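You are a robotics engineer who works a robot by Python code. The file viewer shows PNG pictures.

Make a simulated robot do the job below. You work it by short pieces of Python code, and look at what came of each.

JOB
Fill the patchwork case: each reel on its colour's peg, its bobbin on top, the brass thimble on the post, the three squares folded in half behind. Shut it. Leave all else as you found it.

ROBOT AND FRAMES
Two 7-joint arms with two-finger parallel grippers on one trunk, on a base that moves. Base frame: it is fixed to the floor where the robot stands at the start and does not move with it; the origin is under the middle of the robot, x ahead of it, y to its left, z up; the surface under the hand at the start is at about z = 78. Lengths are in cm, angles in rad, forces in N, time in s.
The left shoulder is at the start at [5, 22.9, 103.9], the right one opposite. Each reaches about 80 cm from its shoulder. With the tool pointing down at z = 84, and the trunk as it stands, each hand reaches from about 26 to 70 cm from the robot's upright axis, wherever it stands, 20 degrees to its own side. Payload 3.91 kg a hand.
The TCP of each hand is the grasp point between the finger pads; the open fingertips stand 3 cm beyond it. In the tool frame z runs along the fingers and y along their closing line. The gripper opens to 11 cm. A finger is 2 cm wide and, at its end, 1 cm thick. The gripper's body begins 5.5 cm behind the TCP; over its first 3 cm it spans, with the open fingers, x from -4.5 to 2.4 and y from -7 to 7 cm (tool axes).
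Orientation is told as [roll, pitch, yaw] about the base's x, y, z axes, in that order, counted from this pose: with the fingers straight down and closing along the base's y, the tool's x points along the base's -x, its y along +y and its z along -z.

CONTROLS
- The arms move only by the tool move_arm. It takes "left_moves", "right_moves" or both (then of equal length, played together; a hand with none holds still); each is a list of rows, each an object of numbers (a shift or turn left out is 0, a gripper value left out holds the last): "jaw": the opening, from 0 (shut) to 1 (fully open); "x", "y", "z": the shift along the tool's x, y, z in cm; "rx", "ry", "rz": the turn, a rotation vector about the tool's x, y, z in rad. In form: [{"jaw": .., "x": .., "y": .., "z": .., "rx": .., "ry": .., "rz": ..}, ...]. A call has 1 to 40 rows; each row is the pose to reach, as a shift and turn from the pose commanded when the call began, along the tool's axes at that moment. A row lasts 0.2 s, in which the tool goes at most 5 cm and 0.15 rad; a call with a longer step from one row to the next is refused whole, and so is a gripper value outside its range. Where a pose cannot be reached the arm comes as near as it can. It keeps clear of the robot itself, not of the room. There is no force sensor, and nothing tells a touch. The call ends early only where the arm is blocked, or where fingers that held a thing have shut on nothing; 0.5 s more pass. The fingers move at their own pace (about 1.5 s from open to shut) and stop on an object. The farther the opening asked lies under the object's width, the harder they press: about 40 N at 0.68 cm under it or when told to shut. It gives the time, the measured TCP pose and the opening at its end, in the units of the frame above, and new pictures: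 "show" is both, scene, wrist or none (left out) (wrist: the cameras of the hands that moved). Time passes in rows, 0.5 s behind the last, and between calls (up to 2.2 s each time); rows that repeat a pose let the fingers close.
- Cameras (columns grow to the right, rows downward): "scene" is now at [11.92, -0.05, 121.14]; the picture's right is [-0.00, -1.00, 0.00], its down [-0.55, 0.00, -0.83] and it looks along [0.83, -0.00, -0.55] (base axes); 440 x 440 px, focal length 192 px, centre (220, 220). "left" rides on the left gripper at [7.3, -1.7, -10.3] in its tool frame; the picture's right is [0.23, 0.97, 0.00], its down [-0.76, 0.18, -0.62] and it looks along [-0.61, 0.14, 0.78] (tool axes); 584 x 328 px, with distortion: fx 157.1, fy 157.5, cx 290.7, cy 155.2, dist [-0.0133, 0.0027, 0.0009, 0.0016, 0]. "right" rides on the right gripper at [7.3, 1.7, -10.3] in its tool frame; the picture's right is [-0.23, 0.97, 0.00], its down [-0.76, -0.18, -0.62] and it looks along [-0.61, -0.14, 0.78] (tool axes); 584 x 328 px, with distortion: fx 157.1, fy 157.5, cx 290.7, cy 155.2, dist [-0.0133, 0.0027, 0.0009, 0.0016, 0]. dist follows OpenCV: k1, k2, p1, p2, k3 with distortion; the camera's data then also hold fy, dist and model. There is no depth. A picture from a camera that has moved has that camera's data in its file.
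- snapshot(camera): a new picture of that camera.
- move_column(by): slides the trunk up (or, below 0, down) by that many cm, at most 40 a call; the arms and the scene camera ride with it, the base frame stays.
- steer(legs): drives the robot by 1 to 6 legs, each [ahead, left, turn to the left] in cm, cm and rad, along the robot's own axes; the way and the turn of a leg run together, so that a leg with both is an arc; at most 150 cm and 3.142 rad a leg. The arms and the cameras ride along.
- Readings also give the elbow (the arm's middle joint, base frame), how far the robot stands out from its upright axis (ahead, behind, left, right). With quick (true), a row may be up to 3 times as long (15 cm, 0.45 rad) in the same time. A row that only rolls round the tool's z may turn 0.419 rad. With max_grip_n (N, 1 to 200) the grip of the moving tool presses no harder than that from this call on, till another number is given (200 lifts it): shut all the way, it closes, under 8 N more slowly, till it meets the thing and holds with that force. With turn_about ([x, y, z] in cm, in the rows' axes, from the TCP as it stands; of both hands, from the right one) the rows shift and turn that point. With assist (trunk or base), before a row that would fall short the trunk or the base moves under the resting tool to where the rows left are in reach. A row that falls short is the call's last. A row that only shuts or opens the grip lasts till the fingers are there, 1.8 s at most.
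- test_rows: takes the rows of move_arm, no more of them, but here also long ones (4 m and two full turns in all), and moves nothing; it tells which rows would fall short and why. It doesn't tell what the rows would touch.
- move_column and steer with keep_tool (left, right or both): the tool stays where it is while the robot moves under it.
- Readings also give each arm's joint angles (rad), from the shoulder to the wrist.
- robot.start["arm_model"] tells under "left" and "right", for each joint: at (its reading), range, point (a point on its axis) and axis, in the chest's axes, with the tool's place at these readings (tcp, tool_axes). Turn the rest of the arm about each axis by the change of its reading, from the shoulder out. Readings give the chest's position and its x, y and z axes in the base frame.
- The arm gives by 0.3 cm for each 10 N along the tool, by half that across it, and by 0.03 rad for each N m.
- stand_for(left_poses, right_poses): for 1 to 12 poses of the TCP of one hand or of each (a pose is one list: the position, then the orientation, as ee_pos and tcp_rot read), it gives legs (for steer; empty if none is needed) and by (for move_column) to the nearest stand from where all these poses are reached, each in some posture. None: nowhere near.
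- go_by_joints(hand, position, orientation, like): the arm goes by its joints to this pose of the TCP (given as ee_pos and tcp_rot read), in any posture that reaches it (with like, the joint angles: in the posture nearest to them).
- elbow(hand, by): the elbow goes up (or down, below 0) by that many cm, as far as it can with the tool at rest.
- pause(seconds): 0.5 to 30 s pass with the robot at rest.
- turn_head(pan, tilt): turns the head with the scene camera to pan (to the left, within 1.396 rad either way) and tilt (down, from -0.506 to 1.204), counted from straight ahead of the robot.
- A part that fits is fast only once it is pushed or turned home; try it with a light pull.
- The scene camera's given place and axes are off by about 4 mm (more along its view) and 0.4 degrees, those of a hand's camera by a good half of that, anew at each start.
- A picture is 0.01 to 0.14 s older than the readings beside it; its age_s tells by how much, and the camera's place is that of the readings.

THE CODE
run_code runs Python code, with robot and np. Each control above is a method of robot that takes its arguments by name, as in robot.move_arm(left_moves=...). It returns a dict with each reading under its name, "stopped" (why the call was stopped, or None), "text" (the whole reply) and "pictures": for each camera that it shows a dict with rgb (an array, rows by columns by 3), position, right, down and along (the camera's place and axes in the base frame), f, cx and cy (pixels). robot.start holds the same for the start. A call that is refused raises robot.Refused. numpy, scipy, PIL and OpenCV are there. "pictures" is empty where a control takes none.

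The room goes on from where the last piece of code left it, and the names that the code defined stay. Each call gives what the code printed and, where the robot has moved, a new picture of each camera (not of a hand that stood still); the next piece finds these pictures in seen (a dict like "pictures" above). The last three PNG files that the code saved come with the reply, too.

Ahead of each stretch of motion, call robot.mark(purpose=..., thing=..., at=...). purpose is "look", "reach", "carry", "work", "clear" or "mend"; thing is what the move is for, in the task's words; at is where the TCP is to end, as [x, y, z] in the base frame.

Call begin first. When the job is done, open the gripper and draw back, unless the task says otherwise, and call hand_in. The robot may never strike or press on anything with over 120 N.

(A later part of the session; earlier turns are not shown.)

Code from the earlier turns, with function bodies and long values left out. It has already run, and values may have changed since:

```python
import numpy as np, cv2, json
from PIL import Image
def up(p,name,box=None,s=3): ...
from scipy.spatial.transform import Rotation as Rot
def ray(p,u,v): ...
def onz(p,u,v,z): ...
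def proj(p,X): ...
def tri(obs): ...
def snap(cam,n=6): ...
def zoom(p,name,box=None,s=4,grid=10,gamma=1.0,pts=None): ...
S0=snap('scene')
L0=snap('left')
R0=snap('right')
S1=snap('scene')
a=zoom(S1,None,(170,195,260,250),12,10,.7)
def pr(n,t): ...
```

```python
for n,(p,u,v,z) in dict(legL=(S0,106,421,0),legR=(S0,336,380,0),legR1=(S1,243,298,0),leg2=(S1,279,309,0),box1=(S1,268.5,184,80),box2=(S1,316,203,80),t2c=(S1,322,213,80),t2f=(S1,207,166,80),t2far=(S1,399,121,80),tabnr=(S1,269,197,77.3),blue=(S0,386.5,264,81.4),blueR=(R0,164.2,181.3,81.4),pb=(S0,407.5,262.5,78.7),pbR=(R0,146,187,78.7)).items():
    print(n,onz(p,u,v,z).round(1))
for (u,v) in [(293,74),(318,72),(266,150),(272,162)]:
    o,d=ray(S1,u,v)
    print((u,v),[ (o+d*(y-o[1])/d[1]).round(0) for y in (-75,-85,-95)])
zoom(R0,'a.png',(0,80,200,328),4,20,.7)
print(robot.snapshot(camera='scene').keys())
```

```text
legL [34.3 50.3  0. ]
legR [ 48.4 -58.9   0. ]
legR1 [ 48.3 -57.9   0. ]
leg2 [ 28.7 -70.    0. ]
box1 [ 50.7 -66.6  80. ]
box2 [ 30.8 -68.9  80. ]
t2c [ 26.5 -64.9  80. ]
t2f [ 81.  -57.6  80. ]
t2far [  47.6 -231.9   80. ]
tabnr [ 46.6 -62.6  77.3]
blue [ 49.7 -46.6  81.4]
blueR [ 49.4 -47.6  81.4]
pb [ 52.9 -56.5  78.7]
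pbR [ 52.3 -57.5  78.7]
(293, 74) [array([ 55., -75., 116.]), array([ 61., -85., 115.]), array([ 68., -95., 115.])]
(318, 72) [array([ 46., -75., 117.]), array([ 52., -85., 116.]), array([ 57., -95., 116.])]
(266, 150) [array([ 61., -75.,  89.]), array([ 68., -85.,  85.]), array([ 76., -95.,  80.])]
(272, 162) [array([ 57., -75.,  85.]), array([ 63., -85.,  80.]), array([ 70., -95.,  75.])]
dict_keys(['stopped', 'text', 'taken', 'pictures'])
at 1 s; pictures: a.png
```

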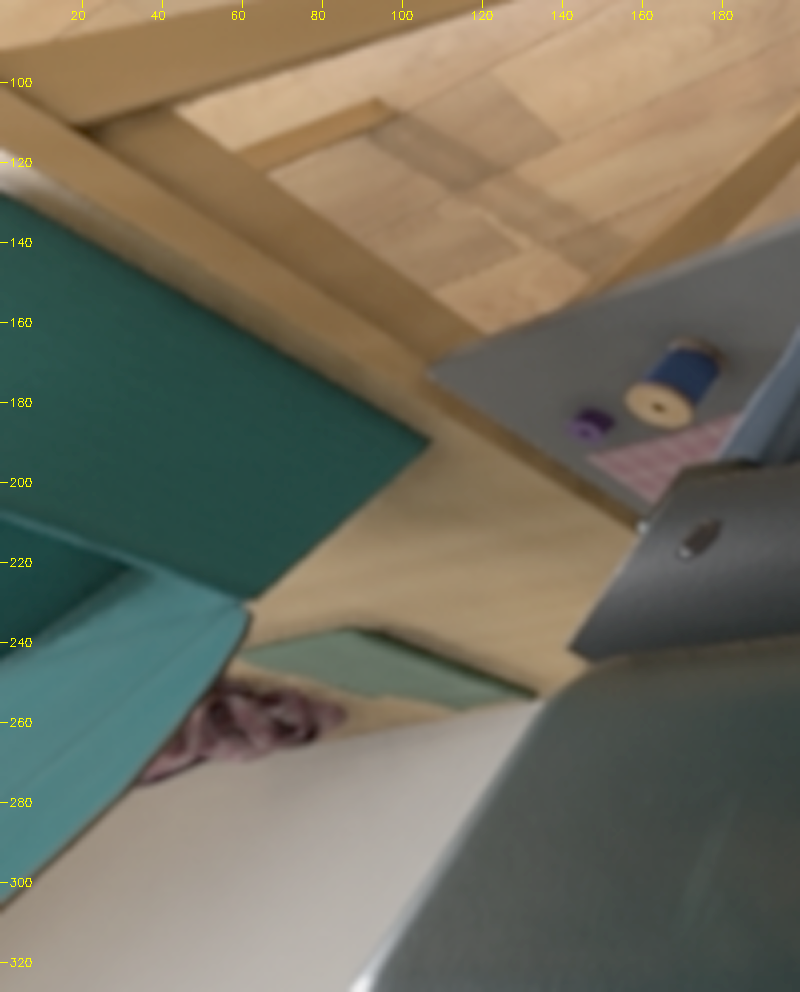

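```python
from scipy.optimize import least_squares
AM=robot.start['arm_model']
R00=np.diag([-1.,1,-1])
def eul(r): return Rot.from_euler('xyz',r).as_matrix()@R00
def toeul(R): return Rot.from_matrix(R@R00).as_euler('xyz')
def Rz(a): return Rot.from_rotvec([0,0,a]).as_matrix()
def fk(h,q):
    m=AM[h];R=np.eye(3);t=np.zeros(3);pts=[]
    for i in range(7):
        p=np.array(m['point'][i]);a=np.array(m['axis'][i]);a=a/np.linalg.norm(a)
        pts.append(R@p+t)
        Ri=Rot.from_rotvec(a*(q[i]-m['at'][i])).as_matrix()
        t=R@(p-Ri@p)+t;R=R@Ri
    return R@np.array(m['tcp'])+t,R@np.array(m['tool_axes']).T,np.array(pts)
def ik(h,pos,R,stand,cz=103.96,q0=None):
    B=Rz(stand[2]);o=np.array([stand[0],stand[1],cz])
    p=B.T@(np.array(pos)-o);Rl=B.T@R
    m=AM[h];q0=np.array(m['at'] if q0 is None else q0);lo,hi=np.array(m['range']).T
    def f(q):
        a,b,_=fk(h,q);return np.r_[a-p,20*Rot.from_matrix(b@Rl.T).as_rotvec(),.05*(q-q0)]
    s=least_squares(f,np.clip(q0,lo+.03,hi-.03),bounds=(lo+.02,hi-.02))
    a,b,pts=fk(h,s.x)
    return s.x,np.linalg.norm(s.fun[:6]),pts@B.T+o
A=0.133
for st in [(7.5,-14,A),(7.5,-18,A)]:
    print(st)
    for h,p in [('left',(39.6,39,83)),('left',(48.6,-26,84)),('left',(48.6,-26,95)),('left',(42.3,9.1,83)),('left',(45.9,-6,84)),('right',(49.5,-47.3,83)),('right',(52.5,-57.2,80.5)),('right',(47.9,-21,84)),('right',(47.9,-21,95))]:
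        q,e,pts=ik(h,p,eul([0,0,A]),st);print(h,p,q.round(2),round(e,2),pts[3].round(0))
print(robot.stand_for(left_poses=[[39.6,39,84,0,0,A],[48.6,-26,84,0,0,A],[48.6,-26,94,0,0,A]])['text'])
```

```text
(7.5, -14, 0.133)
left (39.6, 39, 83) [ 1.82  1.49 -1.9   1.74  1.58 -1.49  0.25] 0.0 [ 10.  40. 104.]
left (48.6, -26, 84) [ 1.72 -0.3  -1.78  1.19  1.8  -1.4   1.45] 0.0 [ 39.   2. 108.]
left (48.6, -26, 95) [ 1.93 -0.3  -1.66  1.13  1.96 -1.55  1.4 ] 0.0 [ 38.   2. 114.]
left (42.3, 9.1, 83) [ 1.76  0.88 -1.86  2.13  1.6  -1.39  1.24] 0.0 [ 27.  35. 107.]
left (45.9, -6, 84) [ 1.75  0.36 -1.79  1.86  1.68 -1.37  1.48] 0.0 [ 37.  22. 109.]
right (49.5, -47.3, 83) [ 1.59  1.44 -1.66  2.02 -1.6   1.51 -2.56] 0.0 [ 26. -65. 104.]
right (52.5, -57.2, 80.5) [ 1.55  1.49 -1.69  1.72 -1.59  1.43 -2.91] 0.0 [ 24. -66. 104.]
right (47.9, -21, 84) [ 1.58  0.69 -1.62  2.02 -1.58  1.53 -1.8 ] 0.0 [ 43. -51. 104.]
right (47.9, -21, 95) [ 1.78  0.67 -1.49  1.97 -1.33  1.7  -1.82] 0.0 [ 43. -50. 110.]
(7.5, -18, 0.133)
left (39.6, 39, 83) [ 1.82  1.49 -1.9   1.61  1.59 -1.49  0.11] 0.0 [ 10.  36. 104.]
left (48.6, -26, 84) [ 1.72 -0.17 -1.78  1.35  1.77 -1.38  1.48] 0.0 [ 40.   2. 108.]
left (48.6, -26, 95) [ 1.93 -0.16 -1.66  1.29  1.95 -1.53  1.42] 0.0 [ 39.   2. 114.]
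left (42.3, 9.1, 83) [ 1.77  1.   -1.88  2.13  1.59 -1.4   1.11] 0.0 [ 24.  33. 107.]
left (45.9, -6, 84) [ 1.75  0.48 -1.8   1.92  1.67 -1.38  1.41] 0.0 [ 35.  22. 109.]
right (49.5, -47.3, 83) [ 1.58  1.35 -1.65  2.06 -1.6   1.51 -2.43] 0.0 [ 28. -68. 104.]
right (52.5, -57.2, 80.5) [ 1.55  1.44 -1.69  1.8  -1.61  1.44 -2.78] 0.0 [ 25. -69. 104.]
right (47.9, -21, 84) [ 1.58  0.55 -1.62  1.95 -1.57  1.53 -1.75] 0.0 [ 45. -51. 104.]
right (47.9, -21, 95) [ 1.79  0.54 -1.49  1.89 -1.33  1.69 -1.77] 0.0 [ 44. -51. 110.]
legs: [[7.5, -22.5, 0.0]]
by: 0.0
at 1 s; pictures: scene
```

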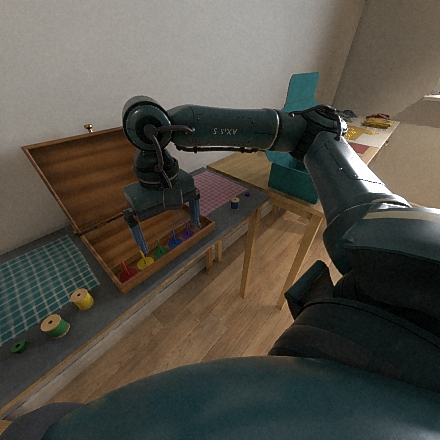

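```python
ST=dict(robot.start)
def upd(r):
    global ST
    for k,v in r.items():
        if k not in('pictures',): ST[k]=v
    if r.get('stopped'): print('STOPPED:',r['stopped'])
    return r
def stand():
    c=ST['chest position'];ax=ST['chest axes'][0]
    return np.array([c[0],c[1],np.arctan2(ax[1],ax[0])])
def leg_to(x,y,a,s=None):
    s=stand() if s is None else s
    d=Rz(s[2])[:2,:2].T@np.array([x-s[0],y-s[1]]);th=a-s[2]
    if abs(th)>1e-4:
        V=np.array([[np.sin(th),-(1-np.cos(th))],[1-np.cos(th),np.sin(th)]])/th
        d=np.linalg.solve(V,d)
    return [float(d[0]),float(d[1]),float(th)]
robot.mark(purpose='reach',thing='the reels, from a stand in front of the case',at=[46.3,1.5,99.4])
r=upd(robot.steer(legs=[leg_to(6.5,-21,A)]))
print(r['text'])
S2=snap('scene')
r=upd(robot.turn_head(pan=0.0,tilt=0.75))
S3=snap('scene');L3=snap('left');R3=snap('right')
zoom(S2,'a.png',None,2.5,20,.8)
zoom(S3,'b.png',(0,80,440,330),3.4,20,.7)
zoom(R3,'c.png',(100,40,500,240),3.6,20,.7)
```

```text
t: 4.0
left_ee_pos: [46.25, 1.79, 99.41]
left_tcp_rot: [0.005, -0.007, 0.136]
left_opening: 11.0
left_joint angles: [2.026, 0.742, -1.679, 1.826, 1.937, -1.682, 1.087]
left_elbow: [27.4, 24.79, 114.4]
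right_ee_pos: [46.61, -32.29, 94.25]
right_tcp_rot: [0.003, 0.002, 0.131]
right_opening: 11.0
right_joint angles: [1.77, 0.827, -1.485, 2.053, -1.339, 1.709, -1.892]
right_elbow: [39.2, -61.09, 108.6]
trunk travel left (down, up): [-25.9, 24.4]
robot x, y, heading: [6.28, -20.67, 0.13]
stands out: [47.0, 30.0, 49.0, 50.0]
chest position: [6.5, -20.75, 103.94]
chest axes: [[0.991, 0.1342, 0.0002], [-0.1342, 0.991, -0.0002], [-0.0003, 0.0002, 1.0]]
head pan, tilt: [-0.7, 0.7]
at 5 s; pictures: scene, right, left, a.png, b.png, c.png
```

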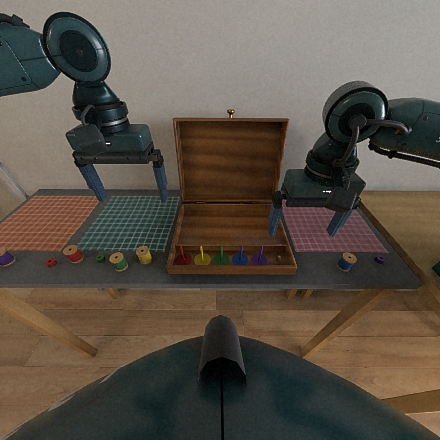

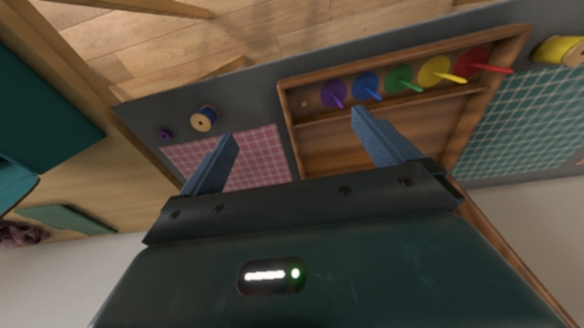

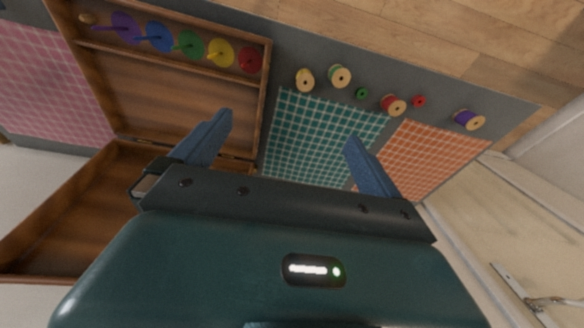

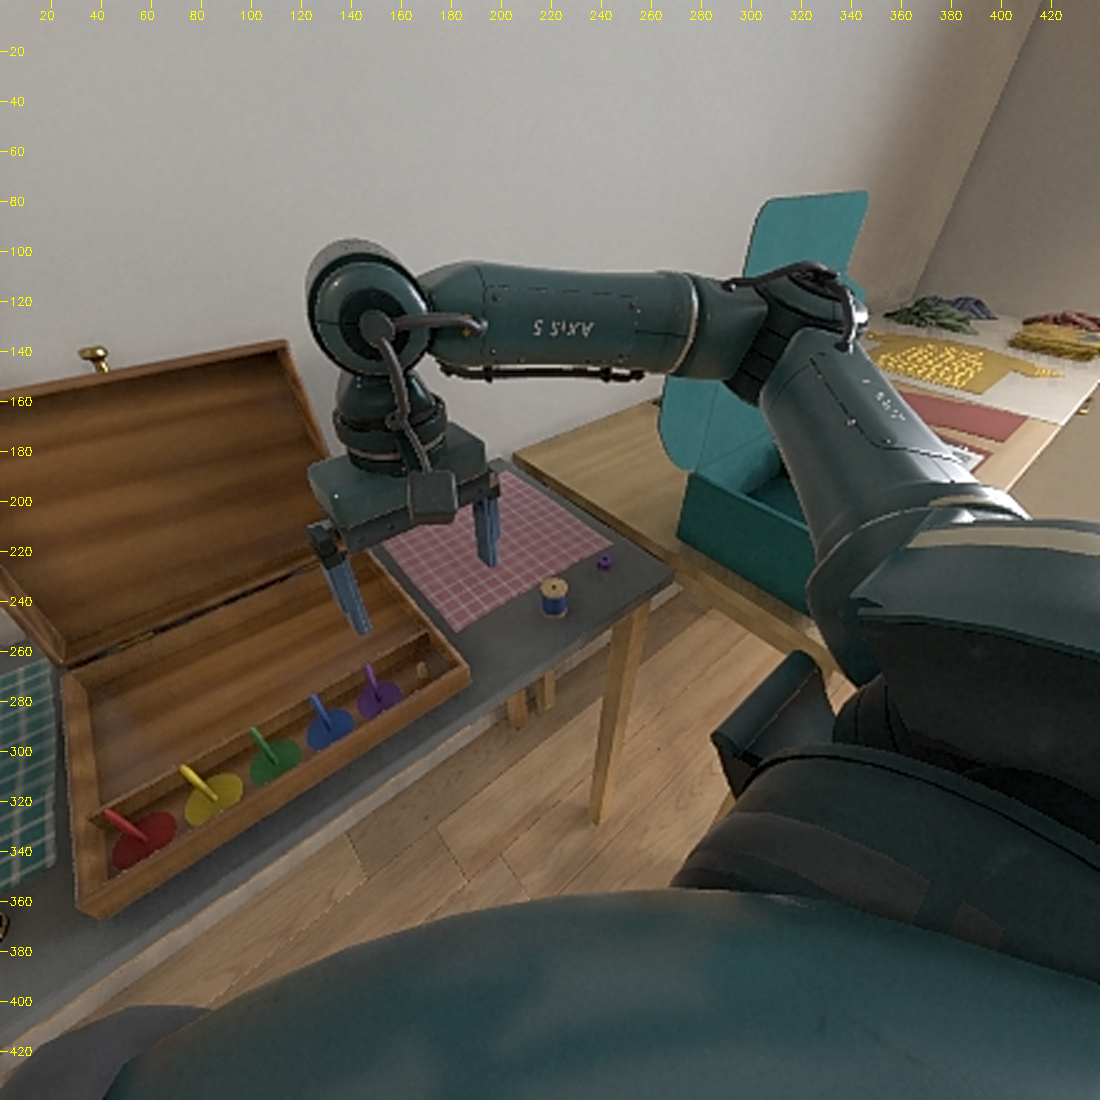

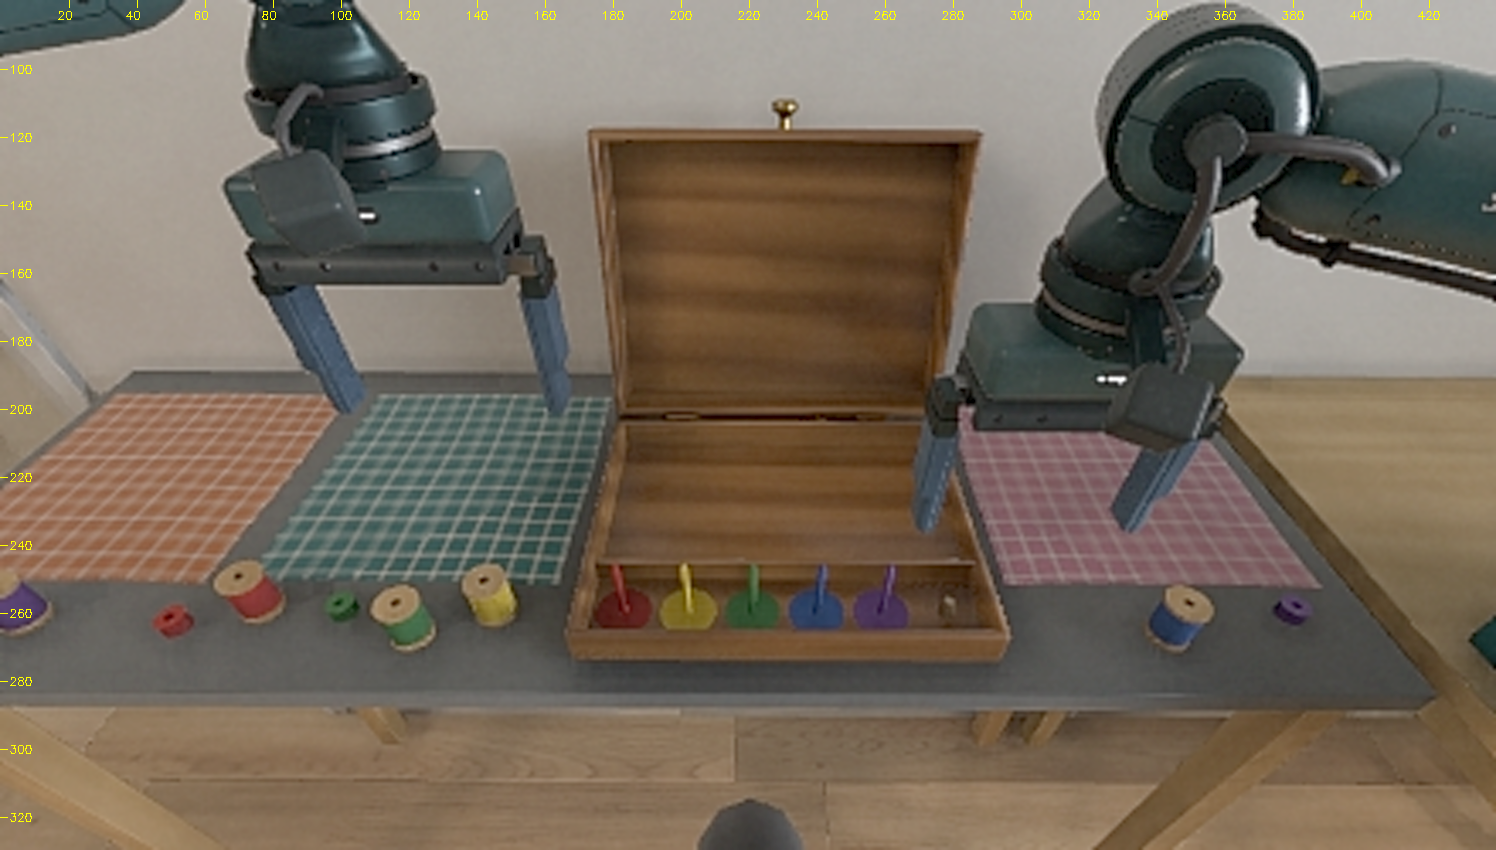

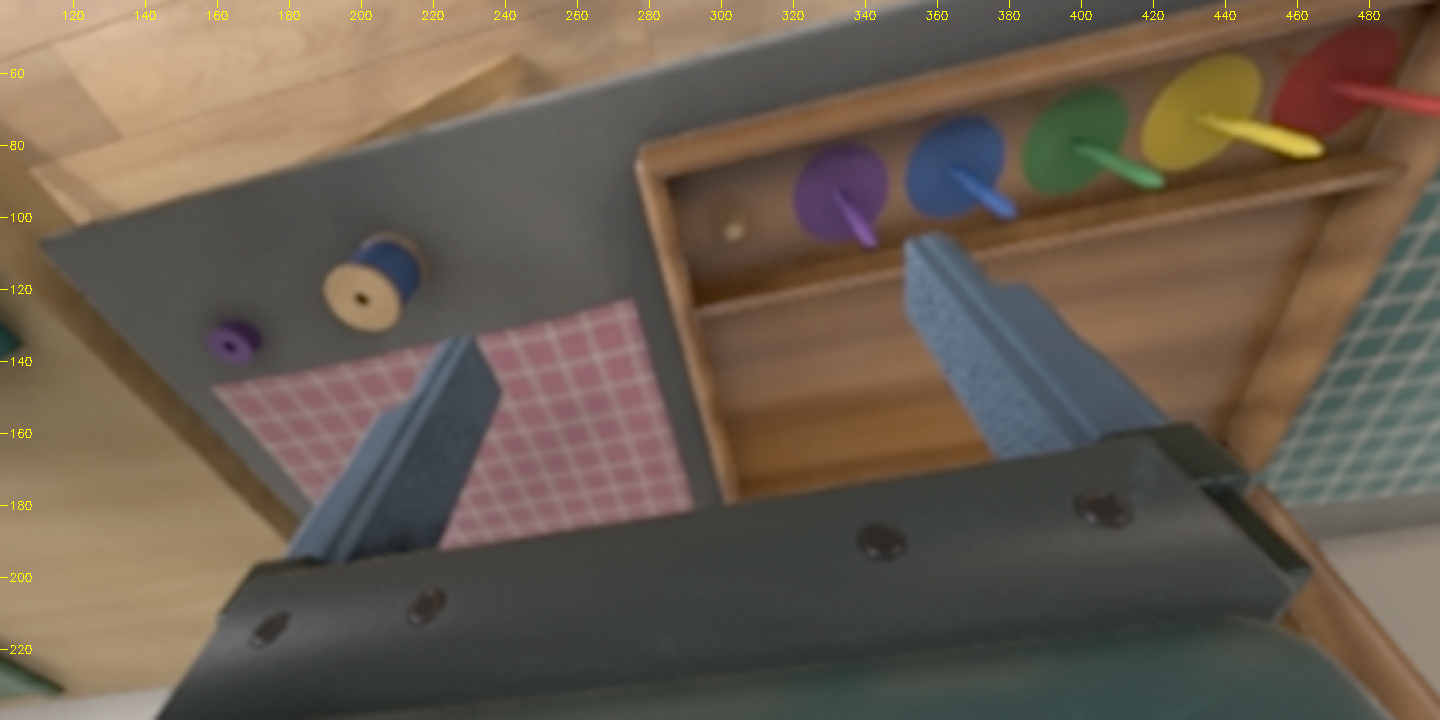

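```python
S3=snap('scene',16);L3=snap('left',16);R3=snap('right',16)
ims=[zoom(S3,None,(259,238,299,278),12,10,.6),zoom(S2,None,(148,248,188,288),12,10,.6),zoom(R3,None,(283,82,323,122),12,10,.6),zoom(L3,None,(68,0,108,40),12,10,.6)]
Image.fromarray(np.vstack([np.hstack(ims[:2]),np.hstack(ims[2:])])).save('a.png')
zoom(L3,'b.png',(40,0,290,180),5.5,10,.7)
zoom(L3,'c.png',(270,40,520,180),5.5,10,.7)
```

```text
at 5 s; pictures: a.png, b.png, c.png
```

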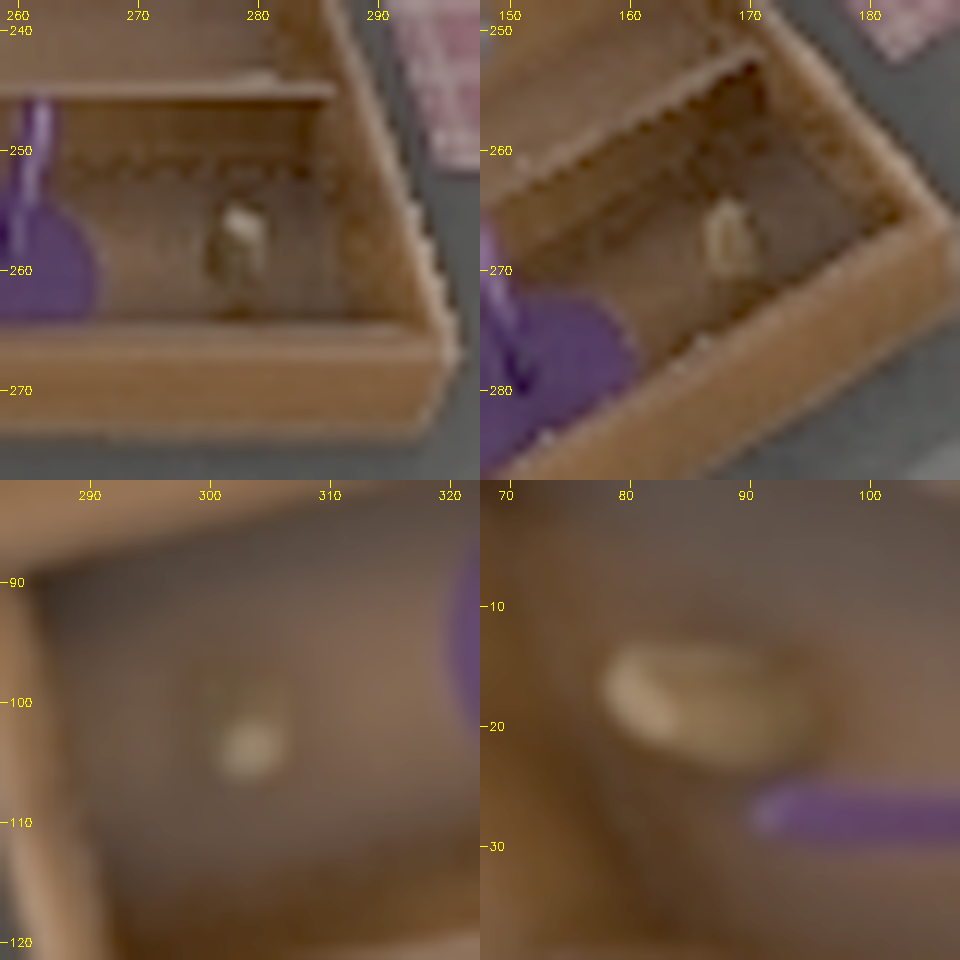

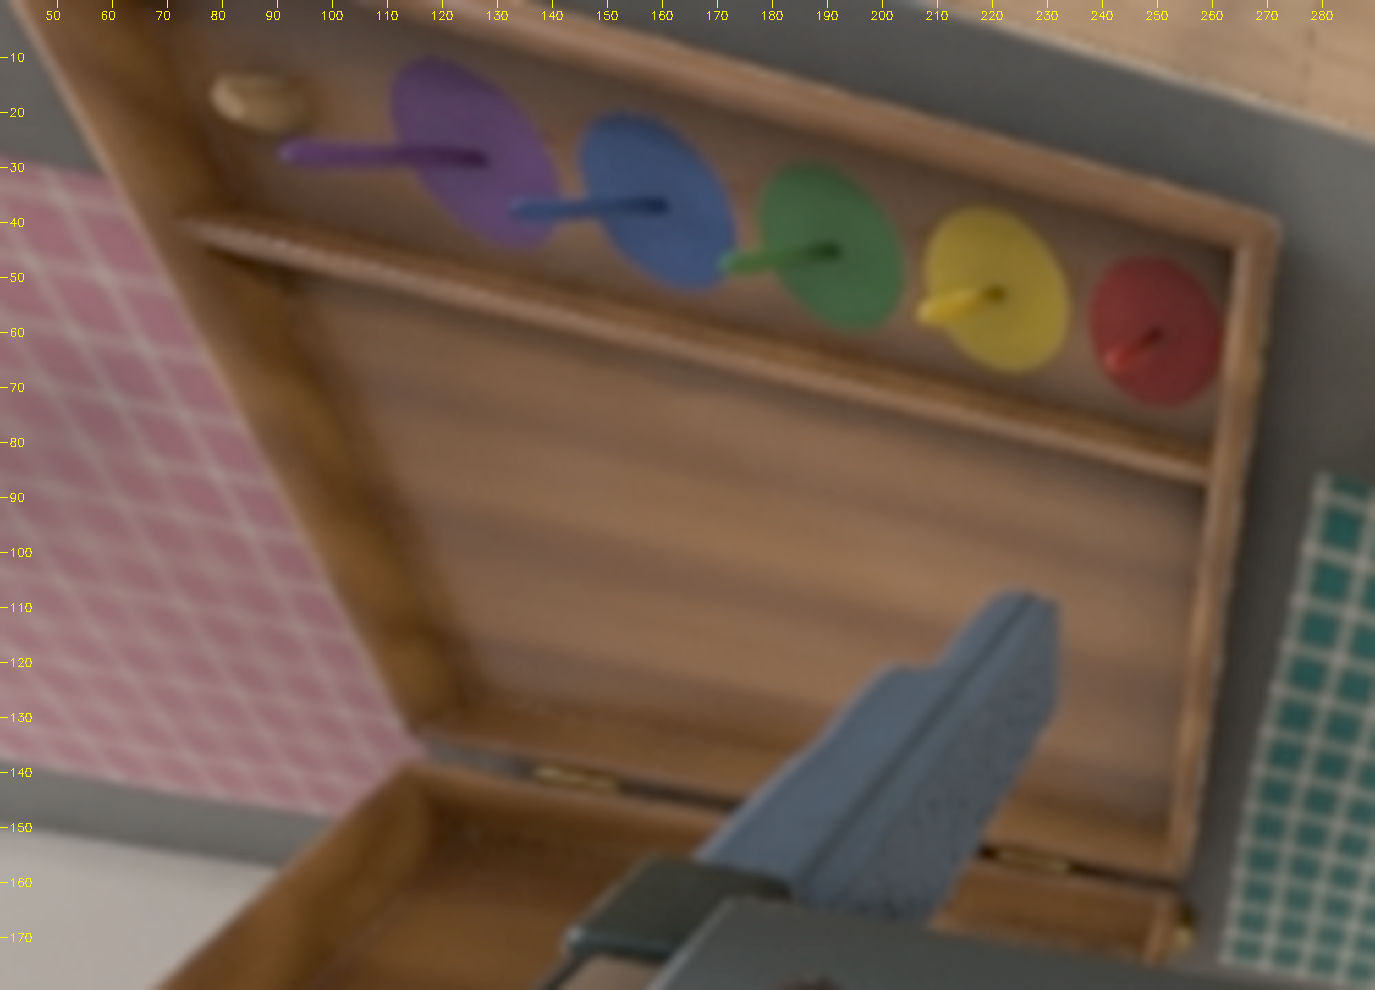

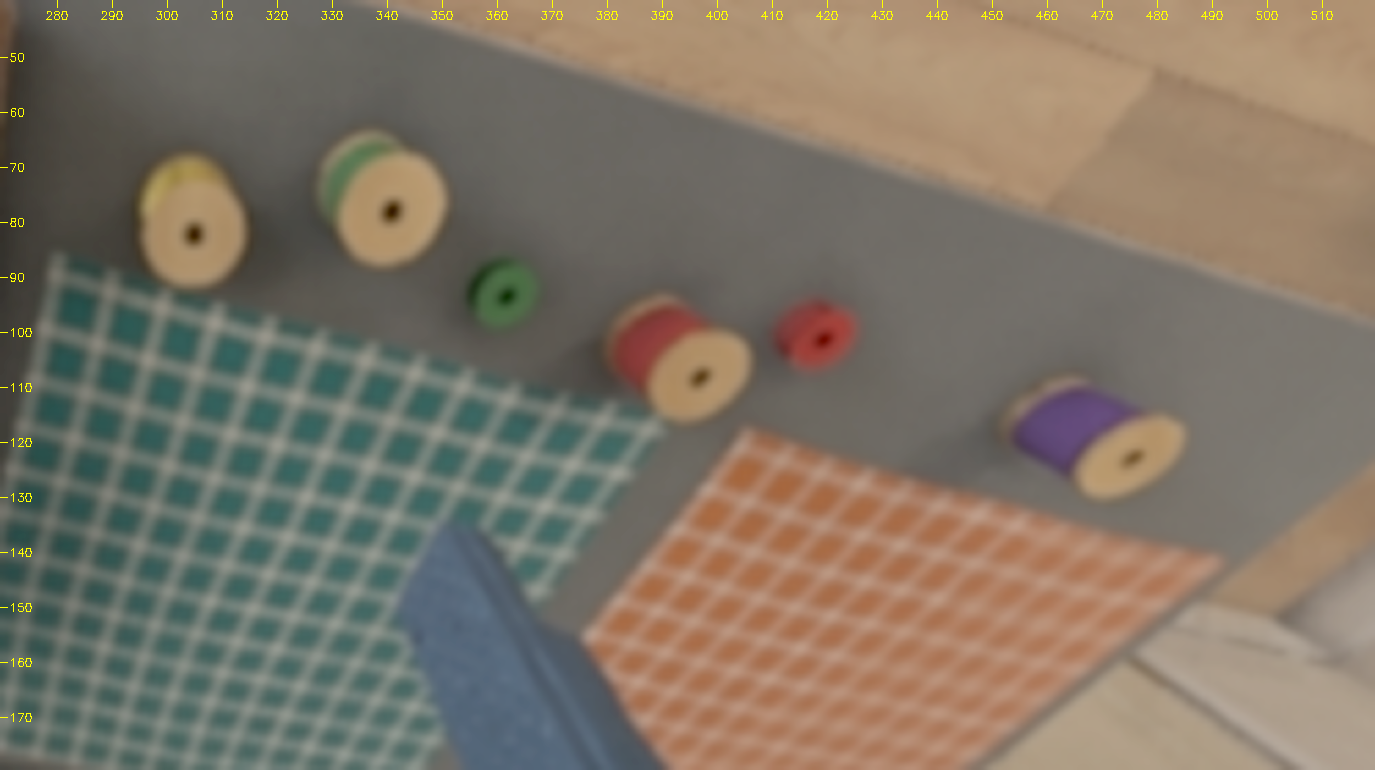

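```python
from scipy.ndimage import map_coordinates
def samp(im,uv):
    return np.stack([map_coordinates(im[...,c],[uv[...,1],uv[...,0]],order=1,mode='nearest') for c in range(3)],-1)
def circ(c,r,t): return np.array(c)+r*np.stack([np.cos(t),np.sin(t),0*t],1)
def edges(p,c,r,w=3.0,n=72,mincon=14,ref=None,keep=None,tol=30):
    im=p['rgb'].astype(float);t=np.linspace(0,2*np.pi,n,endpoint=False)
    uv=proj(p,circ(c,r,t));tn=proj(p,circ(c,r,t+.01))-uv;nr=np.stack([tn[:,1],-tn[:,0]],1);nr/=np.linalg.norm(nr,axis=1)[:,None]
    nr*=np.sign(((uv-proj(p,c))*nr).sum(1))[:,None]
    s=np.linspace(-w,w,25);pf=samp(im,uv[:,None]+nr[:,None]*s[None,:,None])
    cin=pf[:,:3].mean(1);cout=pf[:,-3:].mean(1)
    med=np.median(cin,0) if ref is None else np.array(ref)
    out=[]
    for i in range(n):
        if keep is not None and not keep(t[i]): continue
        if not(3<uv[i,0]<im.shape[1]-4 and 3<uv[i,1]<im.shape[0]-4): continue
        d=cout[i]-cin[i]
        if np.linalg.norm(d)<mincon or np.linalg.norm(cin[i]-med)>tol: continue
        a=(pf[i]-cin[i])@d/(d@d);k=np.where((a[:-1]<.5)&(a[1:]>=.5))[0]
        if len(k)!=1: continue
        k=k[0];ss=s[k]+(.5-a[k])/(a[k+1]-a[k])*(s[1]-s[0])
        out.append(uv[i]+nr[i]*ss)
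    return np.array(out).reshape(-1,2)
def rays(p,uv):
    if 'dist' in p:
        K=np.array([[p['f'],0,p['cx']],[0,p['fy'],p['cy']],[0,0,1]])
        xy=cv2.undistortPoints(uv.reshape(-1,1,2).astype(float),K,np.array(p['dist'])).reshape(-1,2)
    else: xy=(uv-[p['cx'],p['cy']])/p['f']
    return xy[:,:1]*p['right']+xy[:,1:]*p['down']+p['along']
def cres(p,D,c,r):
    o=np.array(p['position']);X=o+D*((c[2]-o[2])/D[:,2:])
    return (np.linalg.norm(X[:,:2]-c[:2],axis=1)-r)*p['f']/np.linalg.norm(c-o)
def fitc(ps,c,r,free='xyr',ws=(4,3,2.5),**kw):
    x=np.r_[np.array(c,float),r];idx=['xyzr'.index(k) for k in free]
    for w in ws:
        E=[edges(p,x[:3],x[3],w,**kw) for p in ps];D=[rays(p,e) if len(e) else np.zeros((0,3)) for p,e in zip(ps,E)]
        def f(v):
            y=x.copy();y[idx]=v
            return np.concatenate([cres(p,d,y[:3],y[3]) for p,d in zip(ps,D)])
        s=least_squares(f,x[idx],loss='cauchy',f_scale=.25);x[idx]=s.x
    return x,E,(len(s.fun),round(float(np.median(np.abs(s.fun))),2))
PEG={'red':[45.88,-6.08],'yellow':[46.49,-11.06],'green':[47.17,-16.01],'blue':[47.88,-20.97],'purple':[48.59,-25.98]}
for k,c in PEG.items():
    for nm,ps in [('L',[L0,L3]),('R',[R0,R3]),('S',[S0,S3])]:
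        try:
            x,E,q=fitc(ps,c+[78],2.2,'xyzr');print(k,nm,x.round(2),q)
        except Exception as e: print(k,nm,e)
OB={'purple':[39.63,38.96,81.2],'red':[42.89,21.72,81.5],'green':[42.26,9.11,81.4],'yellow':[44.94,3.8,81.5]}
for k,c in OB.items():
    x,E,q=fitc([L0,L3],c,1.65,'xyzr');print('reel',k,x.round(2),q)
for n,a,b in [('purple',(410,98.7),(475.6,122.8)),('red',(314.8,94.7),(397,108.2)),('green',(243,72.6),(341,78)),('yellow',(210.5,82.2),(305,82.2)),('bred',(344,84),(419.2,101.4)),('bgreen',(279.6,84.7),(361.7,93.3)),('or_nr',(339.5,103),(405,117)),('or_nl',(450,116),(492,140.7)),('te_nr',(200.5,89),(279,85.5)),('yel top',(104.5,72.7),(208,56.3)),('blu top',(35.5,65),(133.5,37.5)),('red top',(138.5,76),(241.5,65.3))]:
    pr(n,tri([(L0,*a),(L3,*b)]))
pr('blue reel',tri([(R0,164.2,181.3),(R3,200.3,122.7)]));pr('pb',tri([(R0,146,187),(R3,163.3,135.8)]))
pr('pk_nr',tri([(R0,146.5,194),(R3,158.5,147)]))
```

```text
red L [45.66 -5.81 78.56  2.09] (114, 0.16)
red R [45.24 -6.35 79.01  2.08] (94, 0.18)
red S [45.35 -6.08 78.92  2.03] (129, 0.4)
yellow L [ 46.27 -10.64  78.47   2.11] (124, 0.07)
yellow R [ 46.29 -11.22  78.29   2.16] (119, 0.23)
yellow S [ 45.98 -10.84  78.87   2.11] (135, 0.15)
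green L [ 46.87 -15.42  78.38   2.05] (125, 0.05)
green R [ 46.38 -16.1   79.17   2.05] (139, 0.15)
green S [ 46.66 -15.59  78.8    2.04] (137, 0.19)
blue L [ 47.52 -20.23  78.3    2.07] (138, 0.06)
blue R [ 47.01 -20.85  79.14   2.05] (137, 0.17)
blue S [ 47.29 -20.34  78.87   2.02] (143, 0.16)
purple L [ 48.18 -25.06  78.25   2.08] (136, 0.07)
purple R [ 47.68 -25.64  79.04   2.08] (139, 0.17)
purple S [ 47.94 -25.15  78.86   2.04] (139, 0.19)
reel purple [39.53 37.95 82.13  1.58] (144, 0.21)
reel red [42.77 21.49 81.91  1.54] (144, 0.21)
reel green [42.12  9.17 81.67  1.54] (144, 0.07)
reel yellow [44.83  3.92 81.68  1.52] (144, 0.08)
purple [39.5  37.98 82.22] [0.0, 0.0]
red [42.78 21.54 81.95] [0.01, 0.01]
green [42.1   9.19 81.77] [0.0, 0.0]
yellow [44.81  3.94 81.71] [0.01, 0.01]
bred [40.46 26.7  79.35] [0.01, 0.01]
bgreen [43.29 15.28 79.17] [0.01, 0.01]
or_nr [44.26 27.88 78.04] [0.04, 0.04]
or_nl [41.29 52.13 78.43] [0.01, 0.01]
te_nr [48.02  0.19 77.5 ] [0.01, 0.01]
yel top [ 46.09 -10.6   83.93] [0.04, 0.04]
blu top [ 47.36 -20.21  83.66] [0.0, 0.0]
red top [45.63 -6.05 83.57] [0.02, 0.02]
blue reel [ 49.05 -46.89  81.92] [0.08, 0.08]
pb [ 52.34 -57.41  78.7 ] [0.09, 0.09]
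pk_nr [ 55.19 -60.61  78.07] [0.01, 0.01]
at 5 s; pictures: none, as the robot has not moved
```

```python
zoom(S3,'a.png',(160,185,305,280),10,5,.7)
zoom(S3,'b.png',(160,100,305,210),9,5,.7)
zoom(S2,'c.png',(190,60,360,260),6,10,.7)
```

```text
at 5 s; pictures: a.png, b.png, c.png
```

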